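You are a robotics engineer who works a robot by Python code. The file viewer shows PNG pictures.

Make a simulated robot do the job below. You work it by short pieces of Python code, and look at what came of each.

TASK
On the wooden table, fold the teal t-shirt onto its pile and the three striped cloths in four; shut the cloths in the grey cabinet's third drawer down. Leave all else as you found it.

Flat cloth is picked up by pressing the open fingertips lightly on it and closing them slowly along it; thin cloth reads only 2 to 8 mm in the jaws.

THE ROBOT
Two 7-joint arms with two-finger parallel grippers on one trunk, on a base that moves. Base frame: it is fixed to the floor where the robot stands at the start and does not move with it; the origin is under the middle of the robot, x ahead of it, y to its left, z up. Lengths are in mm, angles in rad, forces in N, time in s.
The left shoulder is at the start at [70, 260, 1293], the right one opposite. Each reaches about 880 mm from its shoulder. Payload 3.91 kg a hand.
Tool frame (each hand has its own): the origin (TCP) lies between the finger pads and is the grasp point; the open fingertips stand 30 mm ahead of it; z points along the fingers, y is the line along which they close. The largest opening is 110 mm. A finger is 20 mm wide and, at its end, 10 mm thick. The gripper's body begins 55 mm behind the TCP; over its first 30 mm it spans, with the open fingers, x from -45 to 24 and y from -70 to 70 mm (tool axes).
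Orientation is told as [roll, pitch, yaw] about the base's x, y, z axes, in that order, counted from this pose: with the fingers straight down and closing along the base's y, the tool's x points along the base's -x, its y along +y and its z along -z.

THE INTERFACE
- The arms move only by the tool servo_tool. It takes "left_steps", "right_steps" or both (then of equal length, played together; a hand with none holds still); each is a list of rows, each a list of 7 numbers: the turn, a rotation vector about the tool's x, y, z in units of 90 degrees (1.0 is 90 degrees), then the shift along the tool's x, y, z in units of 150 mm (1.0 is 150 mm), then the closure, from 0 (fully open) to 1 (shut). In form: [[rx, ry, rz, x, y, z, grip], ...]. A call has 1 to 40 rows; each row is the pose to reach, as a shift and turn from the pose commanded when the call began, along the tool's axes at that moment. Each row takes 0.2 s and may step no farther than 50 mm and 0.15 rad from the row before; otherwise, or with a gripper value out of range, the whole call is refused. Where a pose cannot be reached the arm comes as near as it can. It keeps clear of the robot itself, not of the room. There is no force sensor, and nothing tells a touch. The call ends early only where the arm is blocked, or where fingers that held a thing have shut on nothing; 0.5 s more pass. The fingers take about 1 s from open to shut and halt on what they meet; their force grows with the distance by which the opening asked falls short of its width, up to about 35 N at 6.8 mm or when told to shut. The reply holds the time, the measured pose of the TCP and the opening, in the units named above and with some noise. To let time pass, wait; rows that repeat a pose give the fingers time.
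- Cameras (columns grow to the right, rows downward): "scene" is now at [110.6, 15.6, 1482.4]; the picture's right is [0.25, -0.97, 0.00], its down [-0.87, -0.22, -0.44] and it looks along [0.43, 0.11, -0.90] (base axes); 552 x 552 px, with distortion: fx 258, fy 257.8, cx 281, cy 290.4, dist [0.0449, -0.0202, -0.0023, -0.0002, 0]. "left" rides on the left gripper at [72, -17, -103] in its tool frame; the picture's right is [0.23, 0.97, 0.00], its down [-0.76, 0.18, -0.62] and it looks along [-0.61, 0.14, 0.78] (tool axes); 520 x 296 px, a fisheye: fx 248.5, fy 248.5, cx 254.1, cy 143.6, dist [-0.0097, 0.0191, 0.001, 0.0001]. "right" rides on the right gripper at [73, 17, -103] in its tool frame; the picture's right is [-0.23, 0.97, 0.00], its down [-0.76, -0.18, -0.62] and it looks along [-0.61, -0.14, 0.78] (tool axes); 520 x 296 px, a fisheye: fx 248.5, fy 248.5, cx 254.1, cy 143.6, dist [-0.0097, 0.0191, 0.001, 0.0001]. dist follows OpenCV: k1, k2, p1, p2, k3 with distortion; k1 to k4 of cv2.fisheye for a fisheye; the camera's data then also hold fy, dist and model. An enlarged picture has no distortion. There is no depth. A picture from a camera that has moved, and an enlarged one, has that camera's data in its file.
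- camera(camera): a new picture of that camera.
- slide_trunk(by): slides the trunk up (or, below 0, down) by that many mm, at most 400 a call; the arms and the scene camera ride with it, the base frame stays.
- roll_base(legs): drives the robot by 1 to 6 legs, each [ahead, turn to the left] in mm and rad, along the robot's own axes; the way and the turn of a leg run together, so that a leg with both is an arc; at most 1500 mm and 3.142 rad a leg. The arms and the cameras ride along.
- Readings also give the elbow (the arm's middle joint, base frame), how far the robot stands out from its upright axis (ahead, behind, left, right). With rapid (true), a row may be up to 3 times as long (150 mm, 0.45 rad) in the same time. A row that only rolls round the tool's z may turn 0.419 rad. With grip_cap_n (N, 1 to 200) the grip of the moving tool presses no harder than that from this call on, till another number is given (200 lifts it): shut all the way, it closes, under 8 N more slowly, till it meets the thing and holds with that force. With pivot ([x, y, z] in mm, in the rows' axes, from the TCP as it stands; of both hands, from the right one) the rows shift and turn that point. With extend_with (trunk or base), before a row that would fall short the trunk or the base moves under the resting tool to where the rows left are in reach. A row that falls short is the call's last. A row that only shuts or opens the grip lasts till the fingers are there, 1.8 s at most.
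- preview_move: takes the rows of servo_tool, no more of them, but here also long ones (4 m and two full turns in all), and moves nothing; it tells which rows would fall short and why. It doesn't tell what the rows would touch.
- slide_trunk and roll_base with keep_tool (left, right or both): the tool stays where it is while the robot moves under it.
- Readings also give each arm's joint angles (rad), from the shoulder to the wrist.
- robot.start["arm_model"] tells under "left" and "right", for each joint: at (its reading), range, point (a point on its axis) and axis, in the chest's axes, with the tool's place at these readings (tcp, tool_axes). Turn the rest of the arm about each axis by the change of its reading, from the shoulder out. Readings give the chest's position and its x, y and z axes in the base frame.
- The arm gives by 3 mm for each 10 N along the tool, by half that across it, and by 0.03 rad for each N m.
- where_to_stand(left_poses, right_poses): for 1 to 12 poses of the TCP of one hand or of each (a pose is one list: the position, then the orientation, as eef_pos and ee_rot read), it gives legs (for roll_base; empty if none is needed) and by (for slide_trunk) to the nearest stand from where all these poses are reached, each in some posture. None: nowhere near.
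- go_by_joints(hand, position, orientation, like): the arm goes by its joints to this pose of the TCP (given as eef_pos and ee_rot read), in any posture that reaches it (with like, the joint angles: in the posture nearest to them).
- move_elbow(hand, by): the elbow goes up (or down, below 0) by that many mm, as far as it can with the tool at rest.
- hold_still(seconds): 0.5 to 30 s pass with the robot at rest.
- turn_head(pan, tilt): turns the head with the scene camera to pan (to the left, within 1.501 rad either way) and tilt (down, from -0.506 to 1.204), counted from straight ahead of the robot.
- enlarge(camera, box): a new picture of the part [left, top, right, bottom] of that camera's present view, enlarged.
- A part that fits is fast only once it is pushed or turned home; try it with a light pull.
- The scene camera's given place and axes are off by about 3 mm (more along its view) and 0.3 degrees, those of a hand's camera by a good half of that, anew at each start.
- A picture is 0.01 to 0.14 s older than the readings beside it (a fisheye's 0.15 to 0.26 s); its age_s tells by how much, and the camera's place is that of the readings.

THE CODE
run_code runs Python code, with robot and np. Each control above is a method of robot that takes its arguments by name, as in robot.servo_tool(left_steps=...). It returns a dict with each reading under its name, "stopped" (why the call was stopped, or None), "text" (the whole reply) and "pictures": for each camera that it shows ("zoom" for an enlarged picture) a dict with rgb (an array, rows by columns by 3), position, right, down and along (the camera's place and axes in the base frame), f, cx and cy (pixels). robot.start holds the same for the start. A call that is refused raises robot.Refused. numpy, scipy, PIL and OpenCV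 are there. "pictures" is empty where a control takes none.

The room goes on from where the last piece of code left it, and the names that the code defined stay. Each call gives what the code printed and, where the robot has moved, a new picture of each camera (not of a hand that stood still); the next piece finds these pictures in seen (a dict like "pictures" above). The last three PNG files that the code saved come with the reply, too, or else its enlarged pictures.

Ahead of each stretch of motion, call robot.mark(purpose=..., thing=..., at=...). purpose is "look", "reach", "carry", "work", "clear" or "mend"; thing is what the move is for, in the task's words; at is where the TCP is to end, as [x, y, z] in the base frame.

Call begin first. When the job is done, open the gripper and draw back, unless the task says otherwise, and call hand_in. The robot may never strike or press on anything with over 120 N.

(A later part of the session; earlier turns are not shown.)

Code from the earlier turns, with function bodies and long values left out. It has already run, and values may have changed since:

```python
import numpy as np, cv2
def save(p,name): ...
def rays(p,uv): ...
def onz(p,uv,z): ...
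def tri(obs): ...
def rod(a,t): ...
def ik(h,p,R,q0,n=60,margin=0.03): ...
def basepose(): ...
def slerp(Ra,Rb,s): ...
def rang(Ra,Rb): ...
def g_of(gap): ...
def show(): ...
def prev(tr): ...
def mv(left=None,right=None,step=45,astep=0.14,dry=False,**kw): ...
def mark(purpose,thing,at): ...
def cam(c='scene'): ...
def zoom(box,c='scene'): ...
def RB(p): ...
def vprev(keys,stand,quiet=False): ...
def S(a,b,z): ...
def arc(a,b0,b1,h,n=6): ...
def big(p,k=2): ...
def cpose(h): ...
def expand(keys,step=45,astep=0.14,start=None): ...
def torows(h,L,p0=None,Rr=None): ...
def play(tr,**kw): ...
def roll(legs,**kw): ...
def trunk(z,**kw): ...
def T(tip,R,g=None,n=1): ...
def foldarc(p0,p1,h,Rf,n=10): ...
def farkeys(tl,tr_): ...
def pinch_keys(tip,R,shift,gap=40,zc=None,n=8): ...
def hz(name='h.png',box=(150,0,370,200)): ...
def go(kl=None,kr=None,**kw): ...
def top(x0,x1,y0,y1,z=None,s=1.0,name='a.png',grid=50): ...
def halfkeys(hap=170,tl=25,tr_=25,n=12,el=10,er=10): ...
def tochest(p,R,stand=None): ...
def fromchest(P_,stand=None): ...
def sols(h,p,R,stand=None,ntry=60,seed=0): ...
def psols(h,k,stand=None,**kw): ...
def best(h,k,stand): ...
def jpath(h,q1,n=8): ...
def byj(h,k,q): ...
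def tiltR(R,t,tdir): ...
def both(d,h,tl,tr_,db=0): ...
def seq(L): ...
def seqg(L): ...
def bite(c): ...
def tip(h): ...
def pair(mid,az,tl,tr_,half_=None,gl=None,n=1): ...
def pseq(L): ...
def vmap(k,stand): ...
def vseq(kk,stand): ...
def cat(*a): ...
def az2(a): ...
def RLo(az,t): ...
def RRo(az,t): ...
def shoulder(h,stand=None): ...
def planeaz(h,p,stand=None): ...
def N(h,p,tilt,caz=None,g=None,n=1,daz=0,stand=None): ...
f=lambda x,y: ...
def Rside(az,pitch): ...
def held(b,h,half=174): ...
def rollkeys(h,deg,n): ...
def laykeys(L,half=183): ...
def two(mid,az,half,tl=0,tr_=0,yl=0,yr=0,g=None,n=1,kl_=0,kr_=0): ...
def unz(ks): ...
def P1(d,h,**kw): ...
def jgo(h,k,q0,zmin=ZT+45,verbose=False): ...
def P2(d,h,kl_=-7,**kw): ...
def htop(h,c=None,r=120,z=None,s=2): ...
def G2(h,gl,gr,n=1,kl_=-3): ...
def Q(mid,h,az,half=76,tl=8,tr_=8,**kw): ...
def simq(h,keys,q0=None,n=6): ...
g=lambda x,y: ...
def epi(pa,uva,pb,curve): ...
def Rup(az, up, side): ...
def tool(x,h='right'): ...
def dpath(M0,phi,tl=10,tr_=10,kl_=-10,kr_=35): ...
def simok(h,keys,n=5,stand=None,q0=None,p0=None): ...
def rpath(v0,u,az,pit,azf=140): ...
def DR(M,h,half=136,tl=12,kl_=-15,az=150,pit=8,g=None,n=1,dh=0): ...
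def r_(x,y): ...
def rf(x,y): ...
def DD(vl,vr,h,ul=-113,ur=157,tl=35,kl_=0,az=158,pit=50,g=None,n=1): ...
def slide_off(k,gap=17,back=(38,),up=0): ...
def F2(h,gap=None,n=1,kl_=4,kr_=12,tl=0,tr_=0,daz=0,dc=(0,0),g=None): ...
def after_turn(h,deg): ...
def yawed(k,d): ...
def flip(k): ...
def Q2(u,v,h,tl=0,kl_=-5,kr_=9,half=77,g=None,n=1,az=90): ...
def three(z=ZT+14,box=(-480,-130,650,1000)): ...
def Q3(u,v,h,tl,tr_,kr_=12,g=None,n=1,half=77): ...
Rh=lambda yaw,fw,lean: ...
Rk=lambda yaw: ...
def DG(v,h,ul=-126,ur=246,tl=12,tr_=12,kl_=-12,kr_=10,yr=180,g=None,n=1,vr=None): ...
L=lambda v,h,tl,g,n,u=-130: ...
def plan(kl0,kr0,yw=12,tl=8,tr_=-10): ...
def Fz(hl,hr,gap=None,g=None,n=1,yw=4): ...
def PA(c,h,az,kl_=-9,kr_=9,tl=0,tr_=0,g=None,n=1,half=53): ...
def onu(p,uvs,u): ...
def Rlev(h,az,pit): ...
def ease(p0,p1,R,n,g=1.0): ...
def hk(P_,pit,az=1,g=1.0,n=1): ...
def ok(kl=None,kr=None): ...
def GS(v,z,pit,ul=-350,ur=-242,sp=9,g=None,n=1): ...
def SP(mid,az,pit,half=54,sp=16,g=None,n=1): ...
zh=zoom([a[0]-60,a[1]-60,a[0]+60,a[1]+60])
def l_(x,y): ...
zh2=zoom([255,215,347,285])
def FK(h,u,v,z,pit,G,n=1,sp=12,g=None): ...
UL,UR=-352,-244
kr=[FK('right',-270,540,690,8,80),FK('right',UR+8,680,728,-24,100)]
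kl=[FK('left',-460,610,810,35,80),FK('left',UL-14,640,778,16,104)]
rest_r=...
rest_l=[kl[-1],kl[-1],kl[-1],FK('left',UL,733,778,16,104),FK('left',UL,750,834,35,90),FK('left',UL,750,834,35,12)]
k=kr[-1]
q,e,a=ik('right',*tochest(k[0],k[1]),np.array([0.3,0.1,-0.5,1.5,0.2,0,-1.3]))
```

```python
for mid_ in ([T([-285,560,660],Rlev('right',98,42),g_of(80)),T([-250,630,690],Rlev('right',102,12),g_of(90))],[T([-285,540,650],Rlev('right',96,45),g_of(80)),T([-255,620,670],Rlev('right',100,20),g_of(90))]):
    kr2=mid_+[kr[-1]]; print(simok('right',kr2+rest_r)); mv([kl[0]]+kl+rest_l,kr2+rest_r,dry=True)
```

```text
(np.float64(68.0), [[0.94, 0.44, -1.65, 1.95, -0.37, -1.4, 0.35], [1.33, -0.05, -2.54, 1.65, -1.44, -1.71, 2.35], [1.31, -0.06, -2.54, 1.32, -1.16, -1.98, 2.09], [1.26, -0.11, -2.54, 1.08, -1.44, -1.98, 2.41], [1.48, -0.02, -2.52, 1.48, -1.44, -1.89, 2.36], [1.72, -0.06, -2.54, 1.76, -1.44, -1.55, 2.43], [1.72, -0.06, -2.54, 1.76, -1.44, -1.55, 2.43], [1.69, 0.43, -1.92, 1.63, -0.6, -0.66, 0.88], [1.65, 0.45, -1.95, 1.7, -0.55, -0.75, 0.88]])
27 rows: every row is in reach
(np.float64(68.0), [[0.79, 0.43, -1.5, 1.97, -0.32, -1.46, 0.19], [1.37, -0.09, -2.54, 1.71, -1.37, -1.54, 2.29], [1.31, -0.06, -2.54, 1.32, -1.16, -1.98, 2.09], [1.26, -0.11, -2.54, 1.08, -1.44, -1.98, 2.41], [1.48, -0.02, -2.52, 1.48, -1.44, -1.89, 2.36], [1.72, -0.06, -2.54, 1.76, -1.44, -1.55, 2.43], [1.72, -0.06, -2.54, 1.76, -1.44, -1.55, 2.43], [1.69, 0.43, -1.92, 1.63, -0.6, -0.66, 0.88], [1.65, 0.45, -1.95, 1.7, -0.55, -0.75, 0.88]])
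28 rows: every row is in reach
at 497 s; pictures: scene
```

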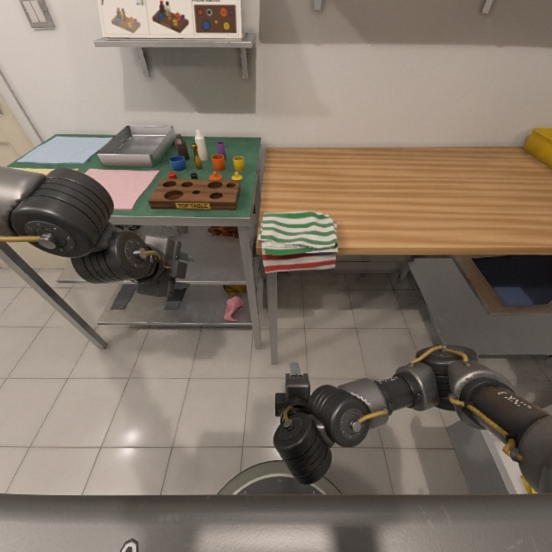

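```python
kl2=[FK('left',-510,600,830,42,70),kl[0],kl[1]]
mark('reach','the three folded cloths',kr2[-1][0]); go(kl2,kr2); show()
zl=zoom([110,0,400,290],'left'); zr=zoom([110,0,400,290],'right'); save(np.hstack([np.rot90(zl['rgb'],1),np.rot90(zr['rgb'],-1)]),'h.png')
```

```text
["left joints allow a turn about the tool's z of: [5.411, -4.712]", "right joints allow a turn about the tool's z of: [4.712, -2.094]"]
t=503.9 base [-352.9   34.  1089. ] hd 90.3
 left [-371.8  625.8  836.6] z-axis [0.21, 0.94, -0.27] close [-0.0, 0.28, 0.96] gap 103.6 elbow [-625.6  482.1 1088. ] q [1.61, 0.1, -2.15, 1.9, -0.74, -1.43, 1.35]
 right [-229.6  632.3  761.7] z-axis [-0.21, 0.89, 0.4] close [0.0, 0.41, -0.91] gap 100.1 elbow [  2.2 293.8 773. ] q [0.52, 0.34, -1.44, 1.34, 1.22, 0.05, -1.01]
at 504 s; pictures: scene, right, left, h.png
```

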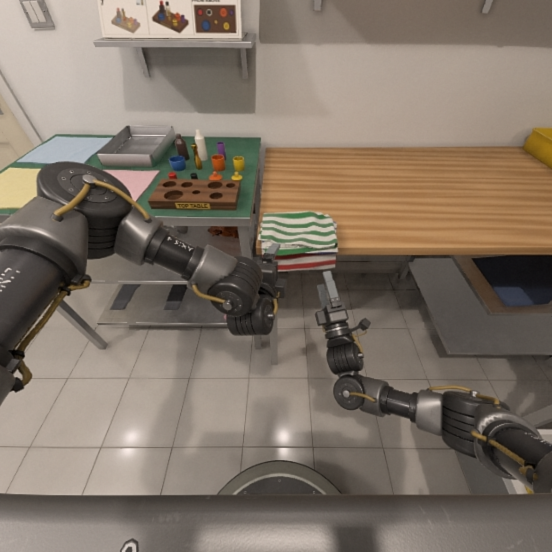

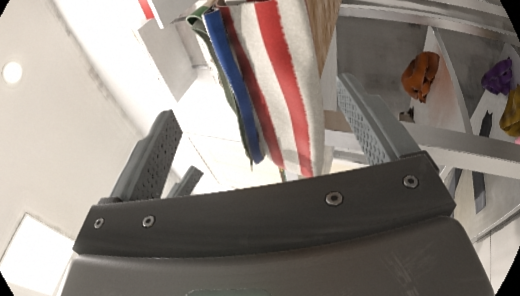

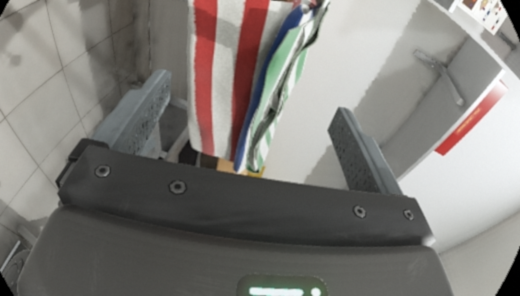

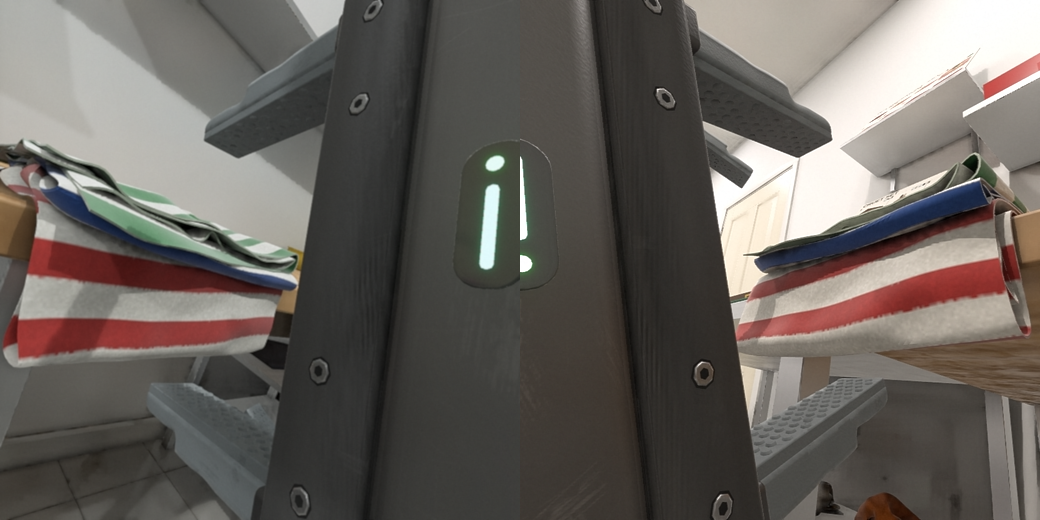

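```python
LA=lambda x,y:(519-y,x); RA=lambda x,y:(y,519-(x-520))
print('red R',tri([(zl,LA(265,347)),(zr,RA(1022,335))]),'red L',tri([(zl,LA(15,367)),(zr,RA(738,342))]))
print('blue R',tri([(zl,LA(294,286)),(zr,RA(990,198))]))
print('green R top',tri([(zl,LA(297,257)),(zr,RA(972,153))]))
print('edge top',onz(zr,[RA(1020,214),RA(1038,211)],821.5))
zr2=zoom([190,0,400,120],'right'); zl2=zoom([170,0,350,120],'left')
save(np.hstack([np.rot90(zl2['rgb'],1),np.rot90(zr2['rgb'],-1)]),'h.png')
print(zr['position'],zl['position'])
```

```text
red R (array([-189. ,  723. ,  754.3]), [2.2, 2.2]) red L (array([-398.9,  709.8,  749.8]), [4.2, 4.2])
blue R (array([-193.9,  717.1,  821. ]), [2.5, 2.5])
green R top (array([-201.8,  718.9,  850.1]), [1.0, 1.0])
edge top [[-191.   744.8  821.5]
 [-183.6  746.7  821.5]]
[-137.6  562.   711.4] [-463.8  537.6  844.3]
at 504 s; pictures: h.png
```

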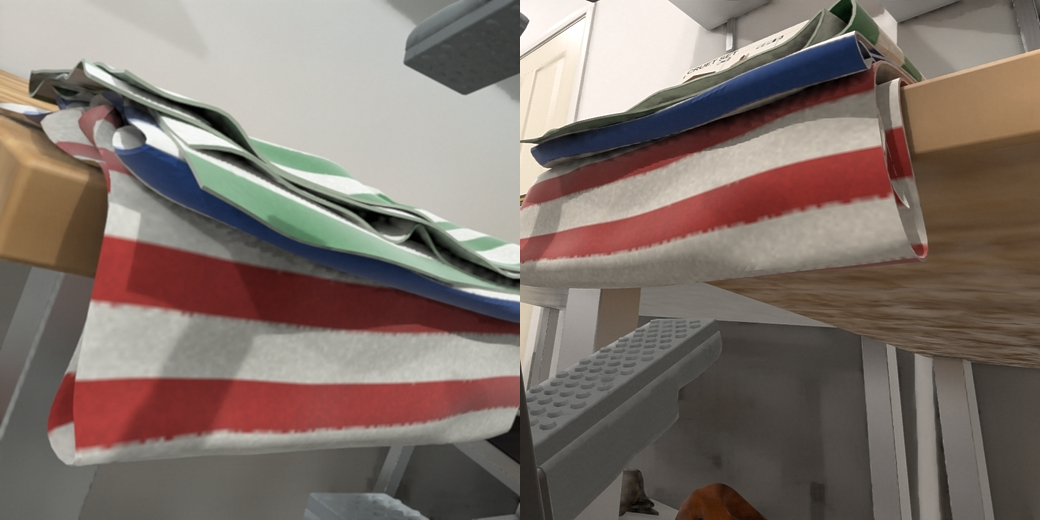

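```python
ks=[FK('right',UR,742,735,-28,100),FK('right',UR,742,757,-28,100,n=2),FK('right',UR,712,777,-28,100,n=3),FK('right',UR,731,798,-24,100,n=3),FK('right',UR,735,816,-6,100,n=3)]
mv(None,ks,dry=True); mark('reach','the three folded cloths',ks[-1][0]); go(None,ks); show()
def sideviews(box=(130,0,390,220)):
    zl=zoom(list(box),'left'); zr=zoom(list(box),'right'); save(np.hstack([np.rot90(zl['rgb'],1),np.rot90(zr['rgb'],-1)]),'h.png'); return zl,zr
zl,zr=sideviews(); zh=zoom([250,205,350,305]); save(zh['rgb'],'z.png')
```

```text
13 rows: every row is in reach
["right joints allow a turn about the tool's z of: [4.538, -2.269]"]
t=507.0 base [-352.8   33.9 1089.5] hd 90.3
 left [-371.6  625.9  836.6] z-axis [0.21, 0.94, -0.27] close [-0.0, 0.28, 0.96] gap 103.6 elbow [-624.6  481.9 1089. ] q [1.61, 0.09, -2.15, 1.9, -0.74, -1.43, 1.36]
 right [-237.8  700.1  863.2] z-axis [-0.2, 0.97, 0.1] close [0.0, 0.1, -0.99] gap 100.1 elbow [ 41.2 353.6 835. ] q [0.75, 0.44, -1.33, 1.71, 0.88, -0.56, -1.06]
at 507 s; pictures: scene, right, h.png, z.png
```

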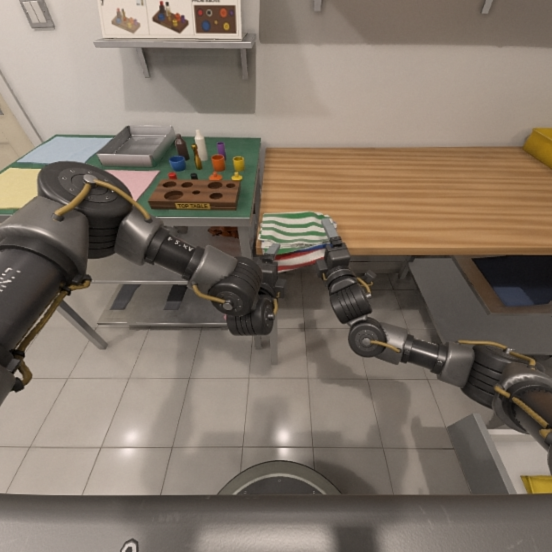

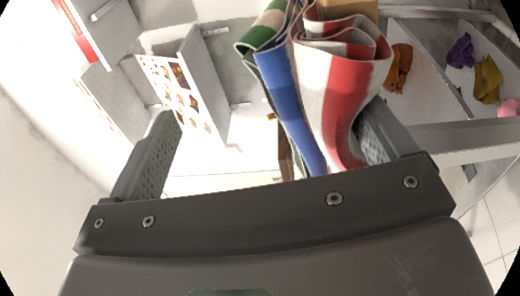

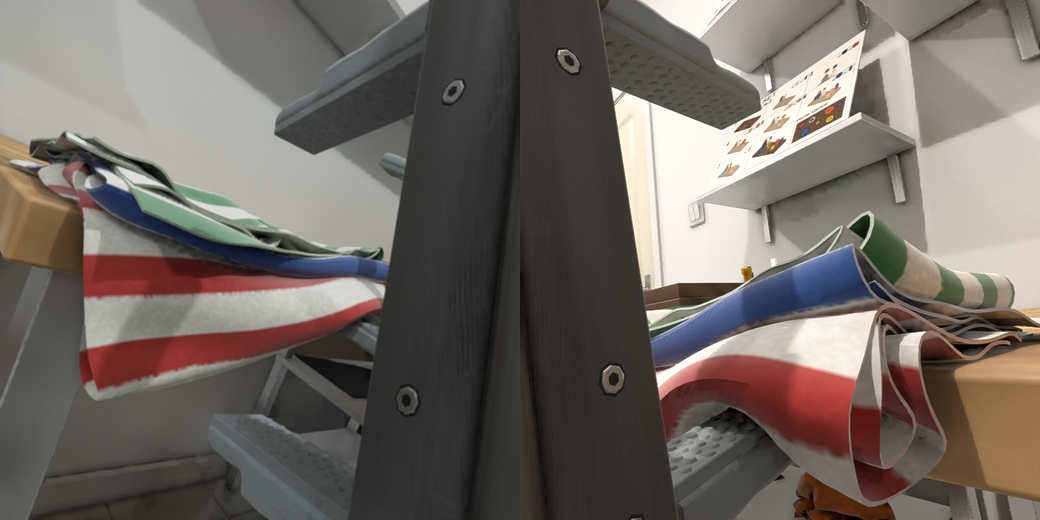

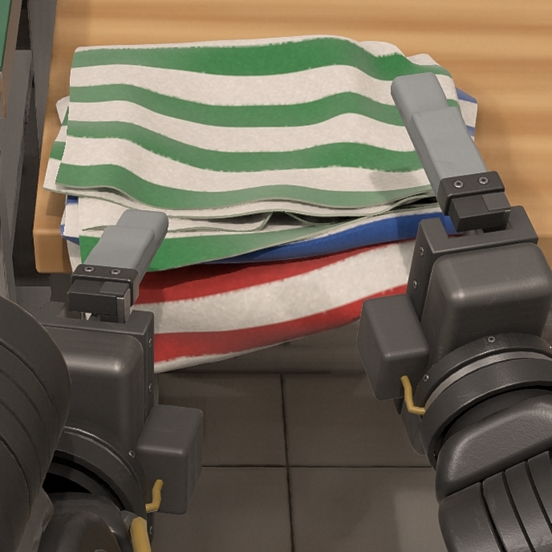

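```python
ks=[FK('right',UR-3,718,836,2,100,n=2),FK('right',UR-6,706,858,10,100,n=3)]
mv(None,ks,dry=True); mark('mend','red striped cloth',ks[-1][0]); go(None,ks); show()
zl,zr=sideviews(); zh=zoom([250,195,350,295]); save(zh['rgb'],'z.png')
```

```text
5 rows: every row is in reach
["right joints allow a turn about the tool's z of: [3.316, -3.491]"]
t=508.4 base [-353.    33.9 1088.8] hd 90.3
 left [-371.8  625.9  836.6] z-axis [0.21, 0.94, -0.27] close [-0.0, 0.28, 0.96] gap 103.6 elbow [-625.6  482.1 1088. ] q [1.61, 0.09, -2.15, 1.9, -0.74, -1.43, 1.35]
 right [-243.2  685.5  912.1] z-axis [-0.2, 0.96, -0.17] close [-0.0, -0.17, -0.98] gap 100.1 elbow [ 61.  377.3 873. ] q [0.87, 0.5, -1.23, 1.95, 0.58, -1.05, -0.89]
at 509 s; pictures: scene, right, h.png, z.png
```

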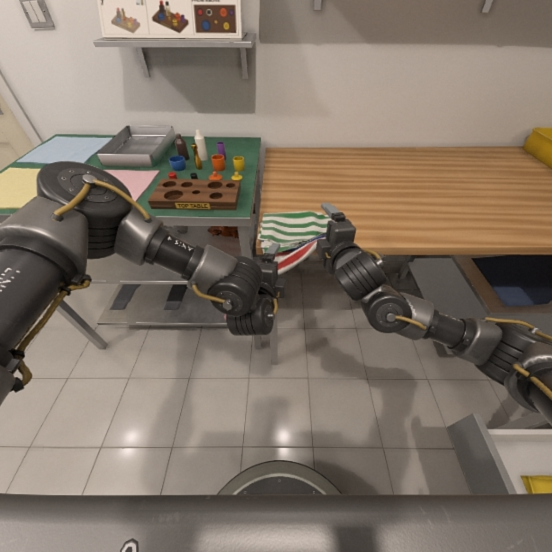

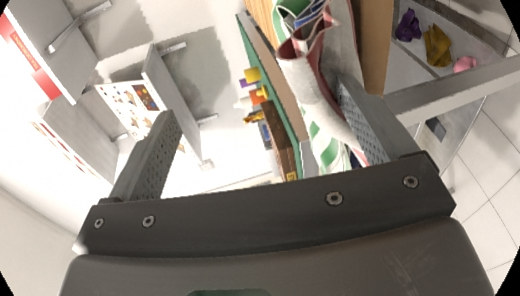

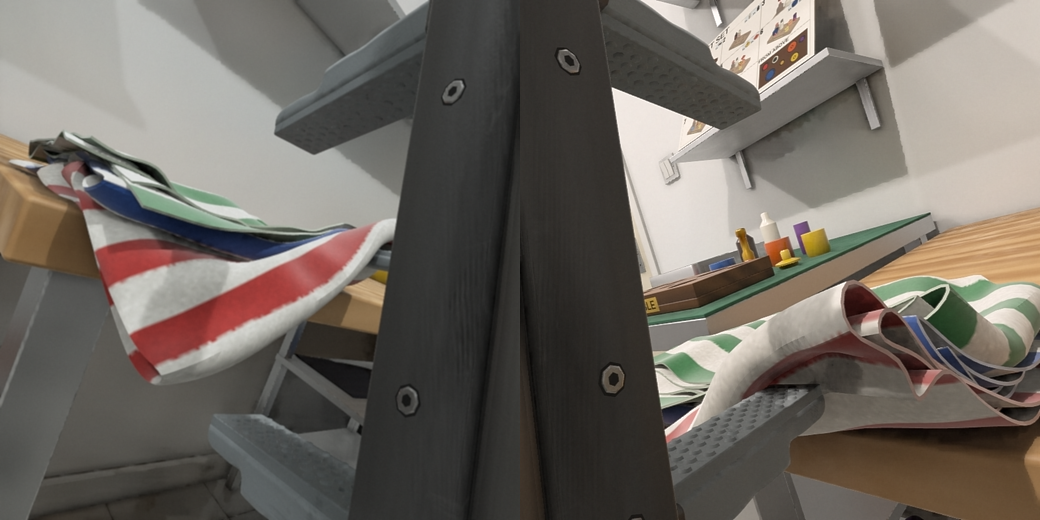

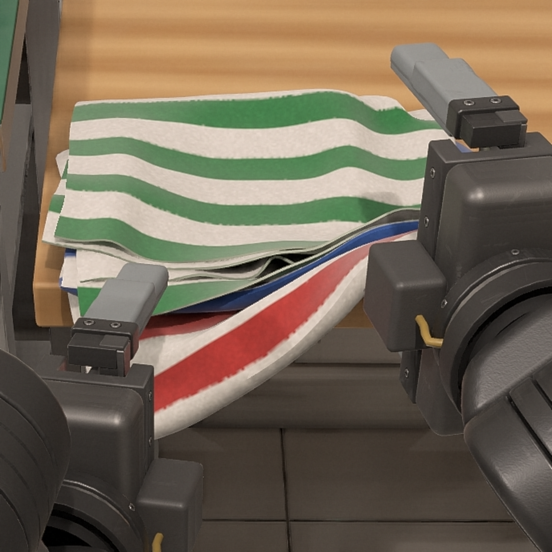

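```python
cur=[LA(157,383),LA(195,376),LA(235,360),LA(275,337),LA(315,310),LA(350,283),LA(385,248)]
for uv in [(158,438),(200,420),(245,398),(290,366),(330,332),(362,300)]:
    print(uv,epi(zh,uv,zl,cur)[0])
cur=[LA(130,337),LA(200,308),LA(250,280),LA(300,245),LA(335,232)]
for uv in [(158,385),(200,355),(250,320),(300,280)]: print('stripe upper',epi(zh,uv,zl,cur)[0])
```

```text
(158, 438) (array([-363.5,  694.9,  760.5]), [0.0, 0.0])
(200, 420) (array([-340.8,  722.4,  747. ]), [0.0, 0.0])
(245, 398) (array([-314.2,  760.8,  727. ]), [0.0, 0.0])
(290, 366) (array([-300.3,  662.8,  841.3]), [0.0, 0.0])
(330, 332) (array([-282.5,  667.5,  858.3]), [0.0, 0.0])
(362, 300) (array([-265.6,  681.6,  862.6]), [2.8, 2.8])
stripe upper (array([-363.4,  707.9,  786.6]), [0.0, 0.0])
stripe upper (array([-341.1,  743.5,  775.5]), [0.0, 0.0])
stripe upper (array([-318.2,  694.1,  842.6]), [0.0, 0.0])
stripe upper (array([-277. ,  866.4,  728.3]), [0.1, 0.1])
at 509 s; pictures: none, as the robot has not moved
```

```python
def oncyl(p,uv,r=80,c=(744,824)):
    d=rays(p,[uv])[0]; o=p['position']; A=d[1]**2+d[2]**2; B_=2*(d[1]*(o[1]-c[0])+d[2]*(o[2]-c[1])); C_=(o[1]-c[0])**2+(o[2]-c[1])**2-r*r
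    D_=B_*B_-4*A*C_
    if D_<0: return None
    return [np.round(o+d*(-B_+s*np.sqrt(D_))/(2*A)).tolist() for s in (-1,1)]
for uv in [(158,438),(200,420),(245,398),(290,366),(330,332)]: print('head',oncyl(zh,uv))
for uv in [(157,383),(195,376),(235,360),(275,337),(315,310),(350,283)]: print('left',oncyl(zl,LA(*uv)))
```

```text
head [[-363.0, 682.0, 774.0], [-363.0, 693.0, 762.0]]
head [[-342.0, 667.0, 801.0], [-341.0, 722.0, 747.0]]
head [[-321.0, 664.0, 819.0], [-315.0, 743.0, 744.0]]
head [[-300.0, 665.0, 839.0], [-289.0, 766.0, 747.0]]
head [[-282.0, 671.0, 856.0], [-266.0, 786.0, 756.0]]
left [[-363.0, 702.0, 756.0], [-357.0, 710.0, 751.0]]
left [[-355.0, 687.0, 768.0], [-322.0, 731.0, 745.0]]
left [[-346.0, 676.0, 782.0], [-276.0, 758.0, 745.0]]
left [[-335.0, 668.0, 798.0], [-217.0, 787.0, 757.0]]
left [[-320.0, 664.0, 816.0], [-152.0, 813.0, 783.0]]
left [[-303.0, 665.0, 834.0], [-100.0, 824.0, 822.0]]
at 509 s; pictures: none, as the robot has not moved
```

```python
UL=-334
ks=[FK('left',UL-10,655,754,8,110,sp=9),FK('left',UL,735,757,8,110,sp=9,n=4),FK('left',UL,731,790,10,106,sp=9,n=3),FK('left',UL-2,736,816,14,100,sp=9,n=3)]
simq('left',ks); mv(ks,None,dry=True); mark('reach','the three folded cloths',ks[-1][0]); go(ks,None); show()
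zl,zr=sideviews(); zh=zoom([250,195,350,295]); save(zh['rgb'],'z.png')
```

```text
[1.53, -0.03, -2.22, 1.74, -0.71, -1.57, 1.37] 0.3 0.0 elbow [-579.3  478.9 1055.2]
   [1.66, -0.19, -2.49, 1.46, -0.53, -1.26, 1.48] 0.0 0.0 elbow [-524.1  471.2 1095.7]
   [1.72, -0.14, -2.39, 1.54, -0.61, -1.23, 1.47] 0.0 0.0 elbow [-541.1  473.6 1120.5]
   [1.78, -0.1, -2.33, 1.56, -0.64, -1.11, 1.46] 0.1 0.0 elbow [-554.1  473.1 1144.8]
12 rows: every row is in reach
["left joints allow a turn about the tool's z of: [4.712, -4.538]"]
t=511.6 base [-352.8   34.1 1088.9] hd 90.3
 left [-339.4  719.4  872.4] z-axis [0.16, 0.96, -0.24] close [-0.0, 0.24, 0.97] gap 100.4 elbow [-567.8  476.1 1136. ] q [1.75, -0.06, -2.27, 1.56, -0.61, -1.13, 1.36]
 right [-243.3  685.6  911.9] z-axis [-0.21, 0.96, -0.17] close [-0.0, -0.17, -0.99] gap 100.1 elbow [ 61.  377.3 873. ] q [0.87, 0.5, -1.23, 1.95, 0.58, -1.04, -0.89]
at 512 s; pictures: scene, left, h.png, z.png
```

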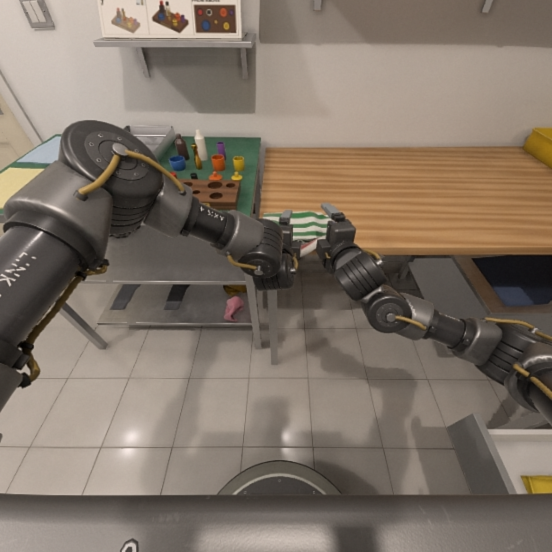

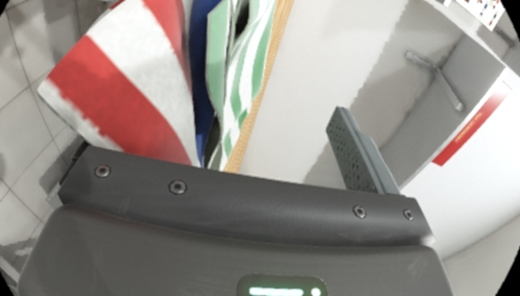

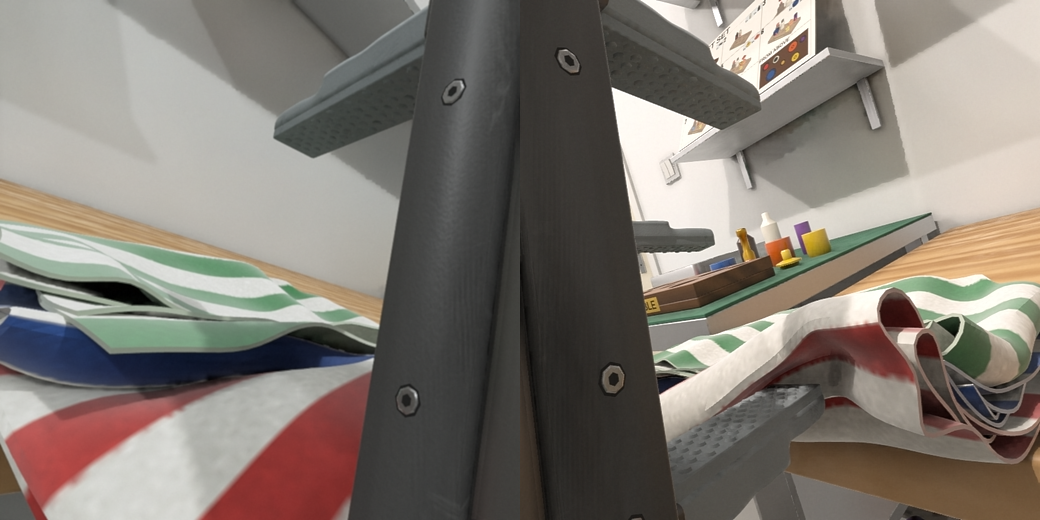

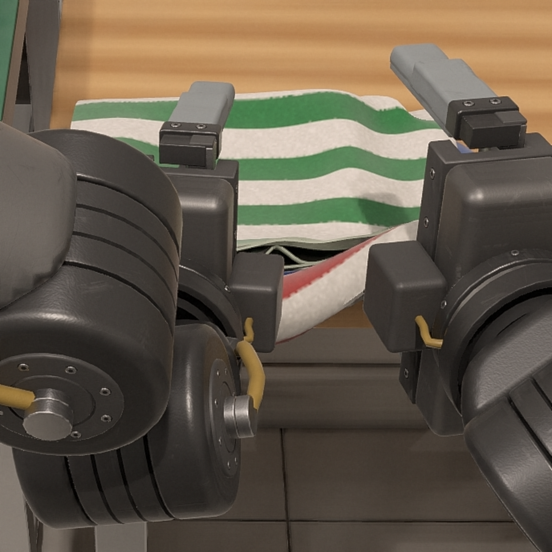

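```python
UL=-336
ks=[FK('left',UL,738,826,24,90,sp=9,n=2),FK('left',UL,743,833,36,62,sp=9,n=3)]
mark('reach','the three folded cloths',ks[-1][0]); go(ks,None); show()
zl,zr=sideviews(); zh=zoom([250,195,350,295]); save(zh['rgb'],'z.png')
```

```text
["left joints allow a turn about the tool's z of: [4.538, -4.712]"]
t=513.9 base [-352.8   34.  1089.3] hd 90.3
 left [-339.5  737.2  875.9] z-axis [0.16, 0.8, -0.58] close [-0.0, 0.59, 0.81] gap 61.6 elbow [-585.1  475.4 1155. ] q [1.79, -0.01, -2.1, 1.43, -0.75, -0.62, 1.31]
 right [-243.3  685.5  912. ] z-axis [-0.21, 0.96, -0.17] close [-0.0, -0.17, -0.99] gap 100.1 elbow [ 61.  377.3 873. ] q [0.87, 0.5, -1.23, 1.95, 0.58, -1.04, -0.89]
at 514 s; pictures: scene, left, h.png, z.png
```

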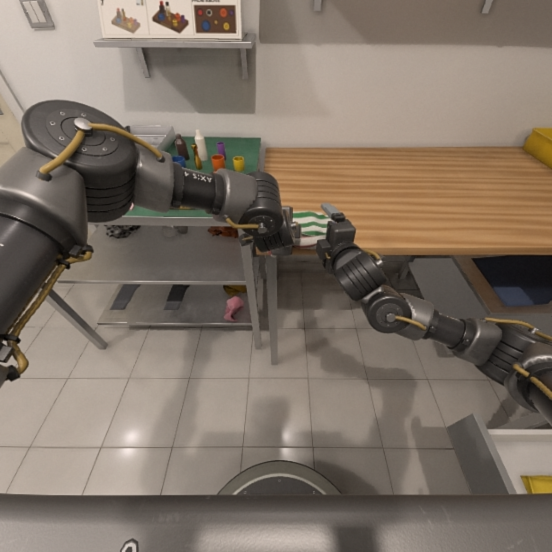

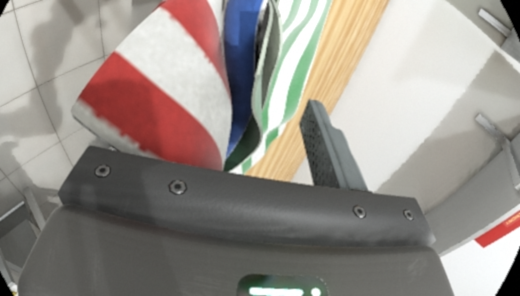

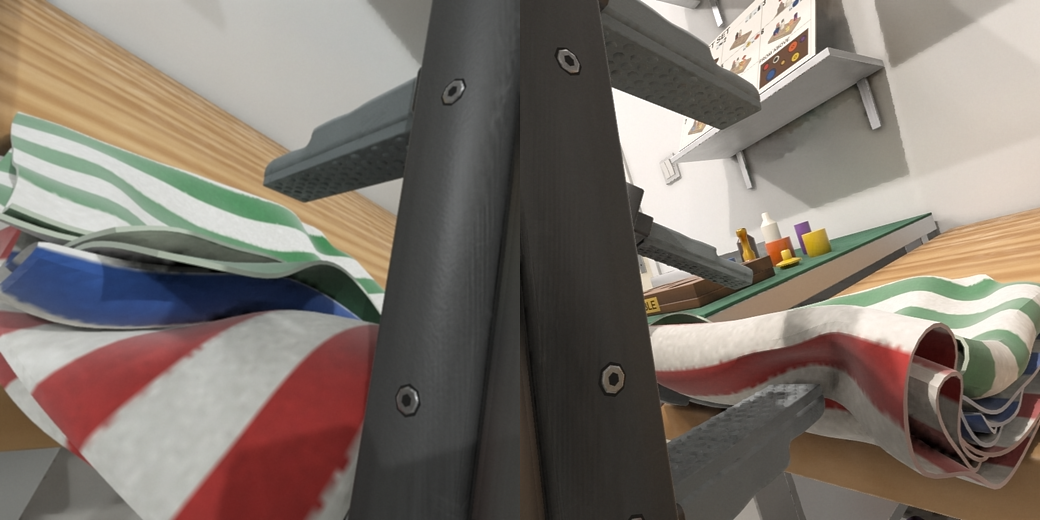

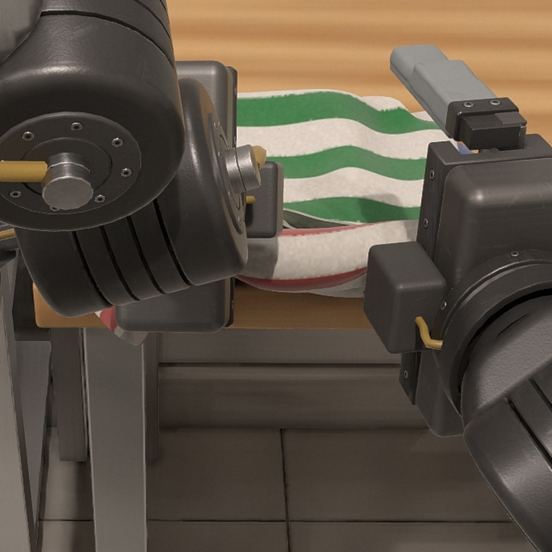

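```python
ks=[FK('left',UL,743,836,36,40,sp=9,n=4),FK('left',UL,743,836,36,18,sp=9,n=5),FK('left',UL,743,836,36,14,sp=9,n=3,g=1.0)]
mark('reach','the three folded cloths',ks[-1][0]); go(ks,None,grip_cap_n=12); show()
zl,zr=sideviews(); zh=zoom([250,195,350,295]); save(zh['rgb'],'z.png')
```

```text
["left joints allow a turn about the tool's z of: [4.712, -4.712]"]
t=518.3 base [-352.8   34.  1089.3] hd 90.3
 left [-339.8  723.6  859.7] z-axis [0.16, 0.8, -0.58] close [-0.0, 0.59, 0.81] gap 9.4 elbow [-586.9  476.8 1145. ] q [1.76, -0.01, -2.1, 1.47, -0.76, -0.67, 1.33]
 right [-243.4  685.5  912.1] z-axis [-0.21, 0.96, -0.17] close [-0.0, -0.17, -0.99] gap 100.1 elbow [ 61.  377.3 873. ] q [0.87, 0.5, -1.23, 1.95, 0.58, -1.04, -0.89]
at 518 s; pictures: scene, left, h.png, z.png
```

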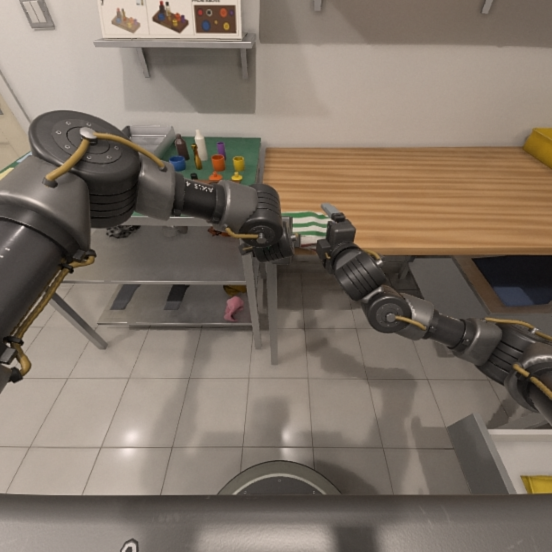

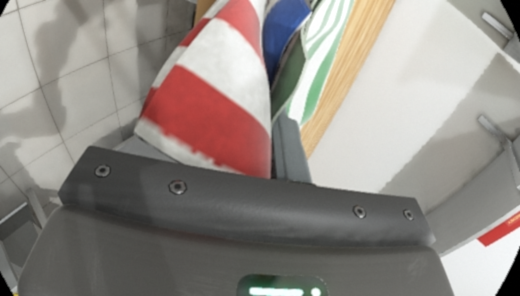

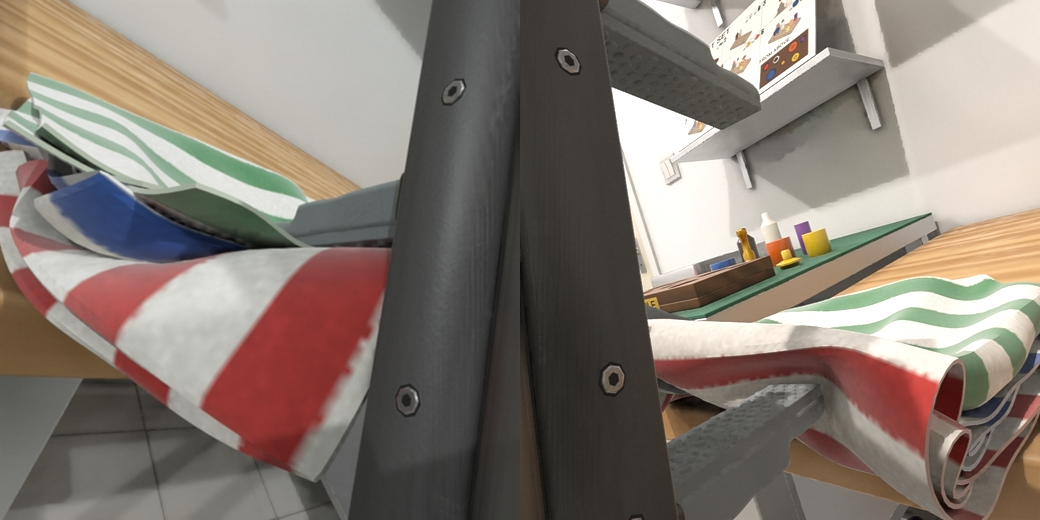

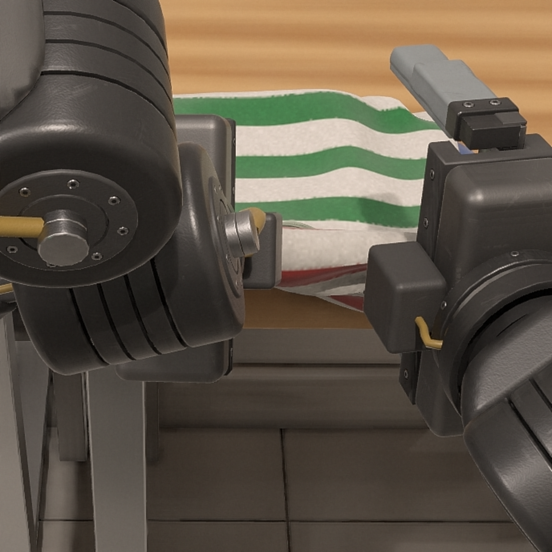

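```python
z1=zoom([245,60,335,150],'left'); z2=zoom([280,200,330,250]); z3=zoom([255,100,345,190],'right')
save(np.hstack([np.rot90(z1['rgb'],1),cv2.resize(z2['rgb'],(520,520)),np.rot90(z3['rgb'],-1)]),'z.png')
```

```text
at 518 s; pictures: z.png
```

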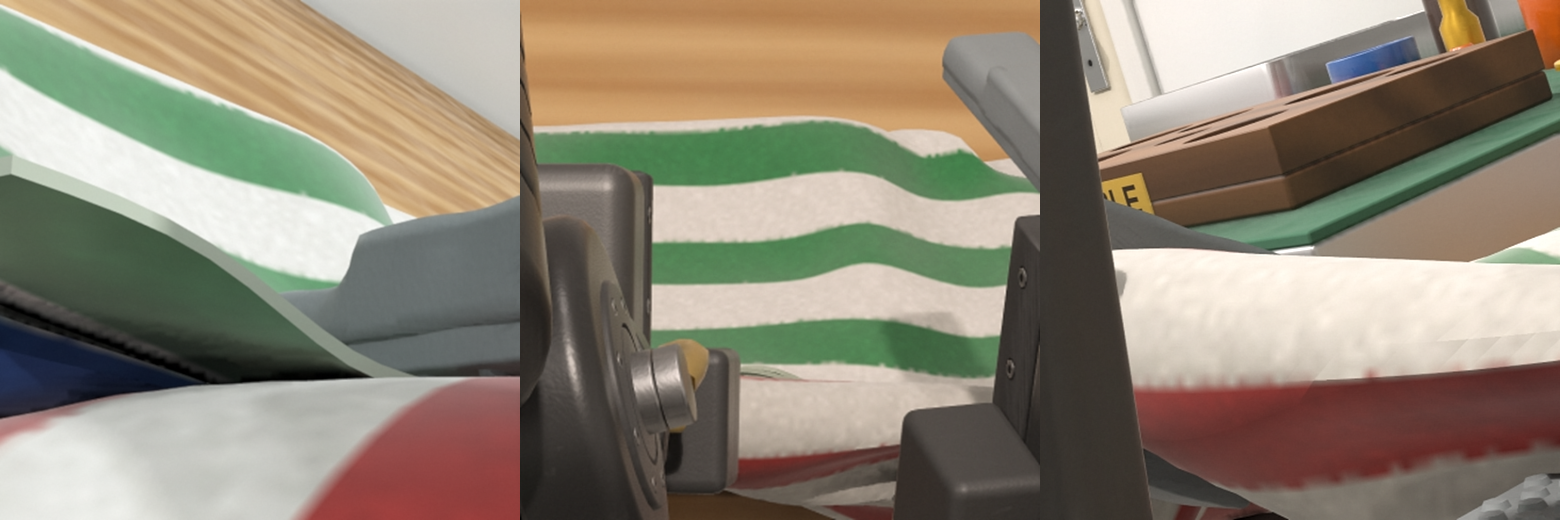

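```python
UR=-240
ks=[FK('right',-246,691,842,9,100,n=2),FK('right',-242,686,818,7,100,n=2),FK('right',UR,700,800,6,100,n=2)]
mark('reach','the three folded cloths',ks[-1][0]); go(None,ks); show()
zl,zr=sideviews(); zh=zoom([250,195,350,295]); save(zh['rgb'],'z.png')
```

```text
["right joints allow a turn about the tool's z of: [4.538, -2.618]"]
t=520.1 base [-352.8   33.9 1088.4] hd 90.3
 left [-339.9  723.6  859.8] z-axis [0.16, 0.8, -0.58] close [-0.0, 0.59, 0.81] gap 9.4 elbow [-586.9  476.8 1145. ] q [1.76, -0.0, -2.1, 1.47, -0.76, -0.67, 1.33]
 right [-233.7  675.7  853.1] z-axis [-0.21, 0.97, -0.1] close [-0.0, -0.11, -0.99] gap 100.1 elbow [ 63.3 352.4 846. ] q [0.77, 0.51, -1.34, 1.87, 0.79, -0.83, -0.99]
at 520 s; pictures: scene, right, h.png, z.png
```

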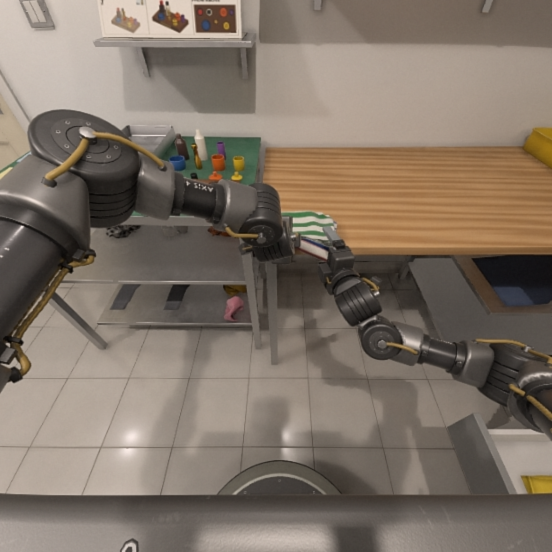

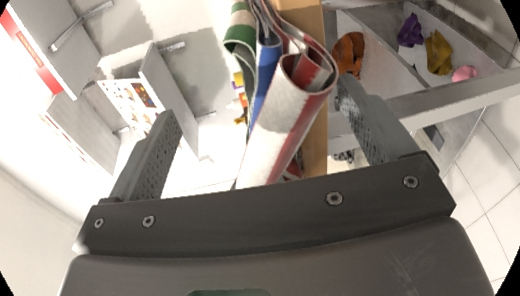

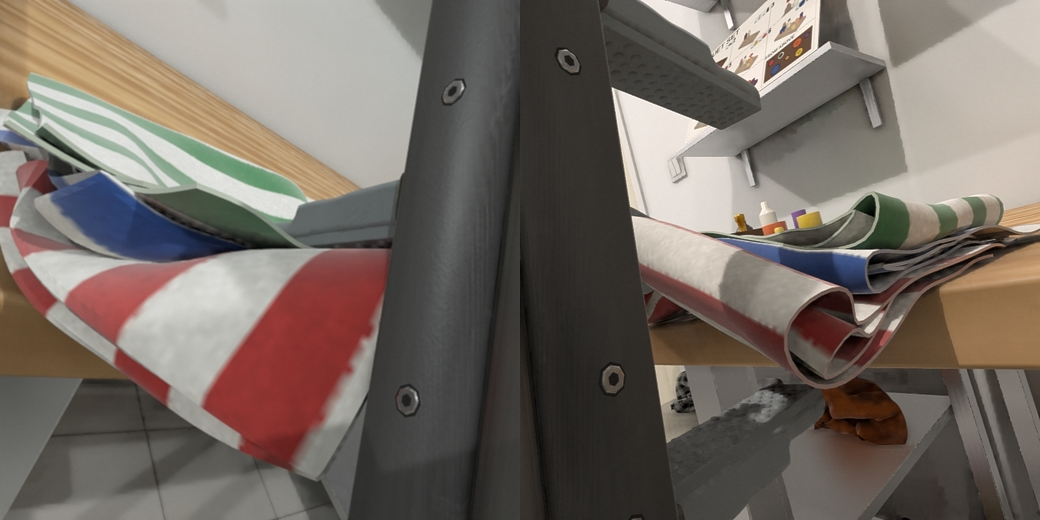

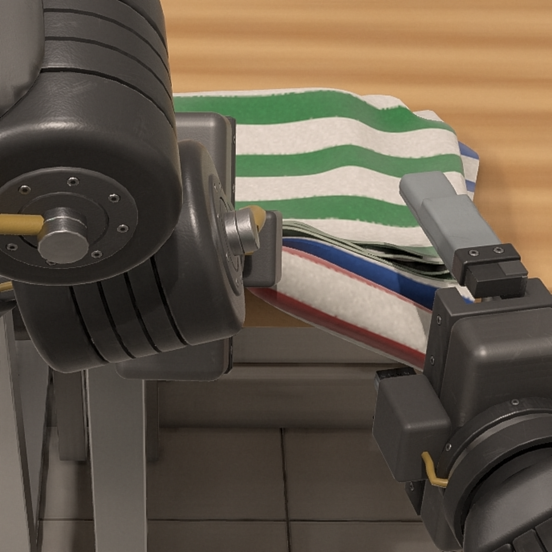

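```python
UR=-238
ks=[FK('right',UR,737,800,7,98,n=3,sp=11),FK('right',UR,738,822,18,88,n=2,sp=10),FK('right',UR,743,834,36,62,n=3,sp=9)]
mv(None,ks,dry=True); mark('reach','the three folded cloths',ks[-1][0]); go(None,ks); show()
zl,zr=sideviews(); zh=zoom([250,195,350,295]); save(zh['rgb'],'z.png')
```

```text
8 rows: every row is in reach
["right joints allow a turn about the tool's z of: [3.491, -4.363]"]
t=522.2 base [-352.7   34.  1088.8] hd 90.3
 left [-339.6  723.6  859.7] z-axis [0.16, 0.8, -0.58] close [-0.0, 0.59, 0.81] gap 9.4 elbow [-586.9  476.8 1145. ] q [1.76, -0.0, -2.1, 1.47, -0.76, -0.67, 1.33]
 right [-232.8  737.2  876.3] z-axis [-0.16, 0.8, -0.58] close [-0.0, -0.59, -0.81] gap 62.6 elbow [-31.  396.9 854. ] q [0.82, 0.2, -0.45, 1.64, -0.92, -1.24, -0.19]
at 522 s; pictures: scene, right, h.png, z.png
```

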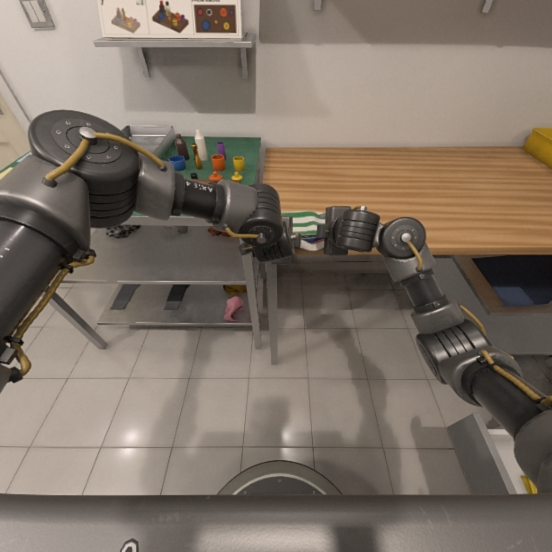

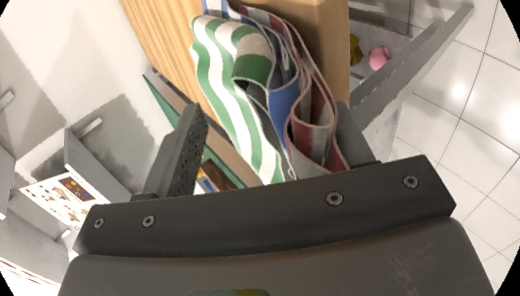

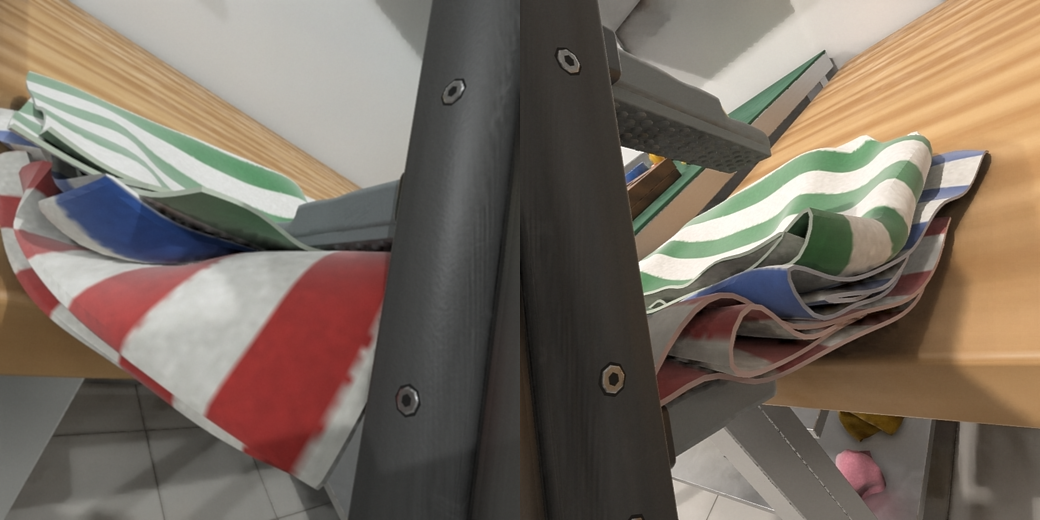

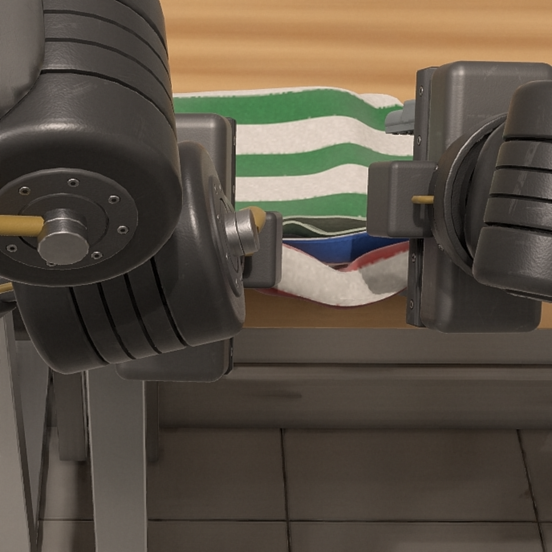

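```python
for uv,u in (((808,212),-201),((735,262),-232),((700,277),-245),((790,268),-200),((730,287),-232)):
    x=onu(zr,[RA(*uv)],u)[0]; print(uv,x,tool(x))
z2=zoom([285,205,330,250]); 
for z_ in (860,870): print(onz(zh,[(290,216),(330,216),(365,219)],z_))
```

```text
(808, 212) [-201.   740.7  877.1] [ 31.8  -2.8 -32.6]
(735, 262) [-232.   737.5  870. ] [  1.5   4.9 -26.2]
(700, 277) [-245.   732.4  870.8] [-12.1   7.3 -28.7]
(790, 268) [-200.   720.3  874.1] [ 30.5  11.6 -47.3]
(730, 287) [-232.   729.3  866.4] [  0.8  12.6 -30.7]
[[-296.5  753.8  860. ]
 [-276.4  753.9  860. ]
 [-258.9  751.5  860. ]]
[[-297.8  740.3  870. ]
 [-278.1  740.4  870. ]
 [-261.1  738.   870. ]]
at 522 s; pictures: 988_zoom.png
```

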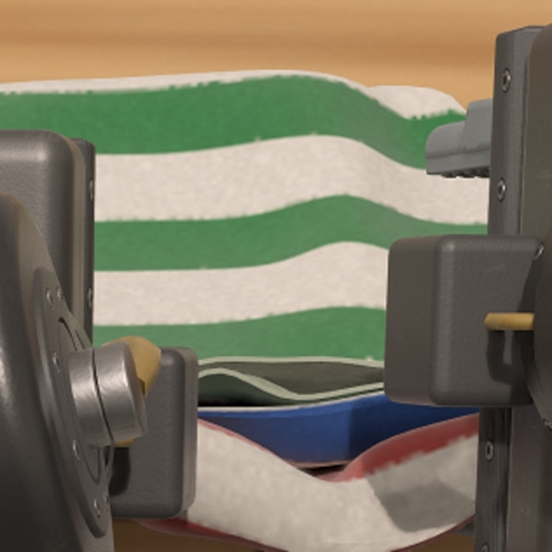

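```python
ks=[FK('right',UR,743,836,36,40,sp=9,n=4),FK('right',UR,743,836,36,18,sp=9,n=5),FK('right',UR,743,836,36,14,sp=9,n=3,g=1.0)]
go(None,ks,grip_cap_n=12); show(); zl,zr=sideviews()
tl_,tr__=tip('left'),tip('right'); print(tl_,tr__)
MID=(tl_+tr__)/2; HF=np.linalg.norm(tl_-tr__)/2
def SQ(mid,az,pit,n=1,g=None,sp=9): return SP(mid,az,pit,half=HF,sp=sp,g=g,n=n)
S5=(-283,104,0.4,1089)
for tz in (1089,1150):
    S5=(-283,104,0.4,tz)
    up=unz([SQ([MID[0],765,880],90,40),SQ([MID[0],790,940],90,44),SQ([MID[0],770,975],90,46),SQ([MID[0],680,975],90,46)])
    k3=vseq(unz([SQ([400,70,650],0,52),SQ([420,70,600],0,56),SQ([300,70,505],0,60),SQ([260,70,600],0,60)]),S5)
    print(simok('left',up[0]+k3[0])); print(simok('right',up[1]+k3[1])); mv(up[0]+k3[0],up[1]+k3[1],dry=True)
```

```text
["right joints allow a turn about the tool's z of: [3.316, -4.363]"]
t=526.7 base [-352.9   33.9 1088.8] hd 90.3
 left [-339.9  723.6  859.8] z-axis [0.16, 0.8, -0.58] close [-0.0, 0.59, 0.81] gap 9.4 elbow [-586.9  476.8 1145. ] q [1.76, -0.0, -2.1, 1.47, -0.76, -0.67, 1.33]
 right [-232.9  723.3  859.8] z-axis [-0.16, 0.8, -0.58] close [-0.0, -0.59, -0.81] gap 11.2 elbow [-22.1 385.  842. ] q [0.77, 0.23, -0.48, 1.69, -0.88, -1.24, -0.18]
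[-336.   747.1  841.7] [-238.   747.1  841.7]
(np.float64(0.3), [[1.82, -0.0, -2.05, 1.39, -0.81, -0.49, 1.29], [1.9, -0.02, -2.0, 1.21, -0.87, -0.25, 1.21], [1.98, -0.01, -1.95, 1.26, -0.95, -0.19, 1.25], [2.05, 0.05, -1.88, 1.66, -1.1, -0.32, 1.55], [1.46, 0.01, -2.21, 1.24, -0.56, -0.49, 1.16], [1.35, -0.07, -2.24, 0.94, -0.5, -0.29, 1.06], [1.2, -0.03, -2.29, 1.16, -0.44, -0.53, 1.13], [1.37, 0.06, -2.17, 1.59, -0.73, -0.71, 1.37]])
(np.float64(9.9), [[0.87, 0.05, -0.2, 1.55, -1.24, -1.36, -0.13], [1.05, -0.12, 0.1, 1.33, -1.44, -1.56, -0.2], [1.1, -0.36, 0.48, 1.41, -1.43, -1.89, -0.51], [0.8, -0.37, 0.13, 1.94, -0.56, -1.98, -1.18], [0.55, 0.1, -0.51, 1.39, -0.39, -1.14, -0.68], [0.61, 0.06, -0.52, 1.12, -0.36, -1.0, -0.72], [0.35, 0.14, -0.66, 1.32, -0.23, -0.98, -0.69], [0.24, 0.11, -0.47, 1.73, -0.45, -1.33, -0.64]])
23 rows: every row is in reach
(np.float64(0.3), [[1.82, -0.0, -2.05, 1.39, -0.81, -0.49, 1.29], [1.9, -0.02, -2.0, 1.21, -0.87, -0.25, 1.21], [1.98, -0.01, -1.95, 1.26, -0.95, -0.19, 1.25], [2.05, 0.05, -1.88, 1.66, -1.1, -0.32, 1.55], [1.33, -0.04, -2.27, 1.07, -0.44, -0.46, 1.09], [1.18, -0.15, -2.3, 0.65, -0.4, -0.19, 0.99], [1.04, -0.09, -2.34, 0.88, -0.33, -0.43, 1.04], [1.25, 0.03, -2.23, 1.42, -0.56, -0.7, 1.23]])
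(np.float64(9.9), [[0.87, 0.05, -0.2, 1.55, -1.24, -1.36, -0.13], [1.05, -0.12, 0.1, 1.33, -1.44, -1.56, -0.2], [1.1, -0.36, 0.48, 1.41, -1.43, -1.89, -0.51], [0.8, -0.37, 0.13, 1.94, -0.56, -1.98, -1.18], [0.55, 0.13, -0.65, 1.23, -0.27, -0.96, -0.68], [0.64, 0.05, -0.64, 0.89, -0.27, -0.79, -0.72], [0.39, 0.11, -0.76, 1.06, -0.14, -0.77, -0.7], [0.27, 0.19, -0.66, 1.57, -0.27, -1.14, -0.63]])
24 rows: every row is in reach
at 527 s; pictures: scene, right, h.png
```

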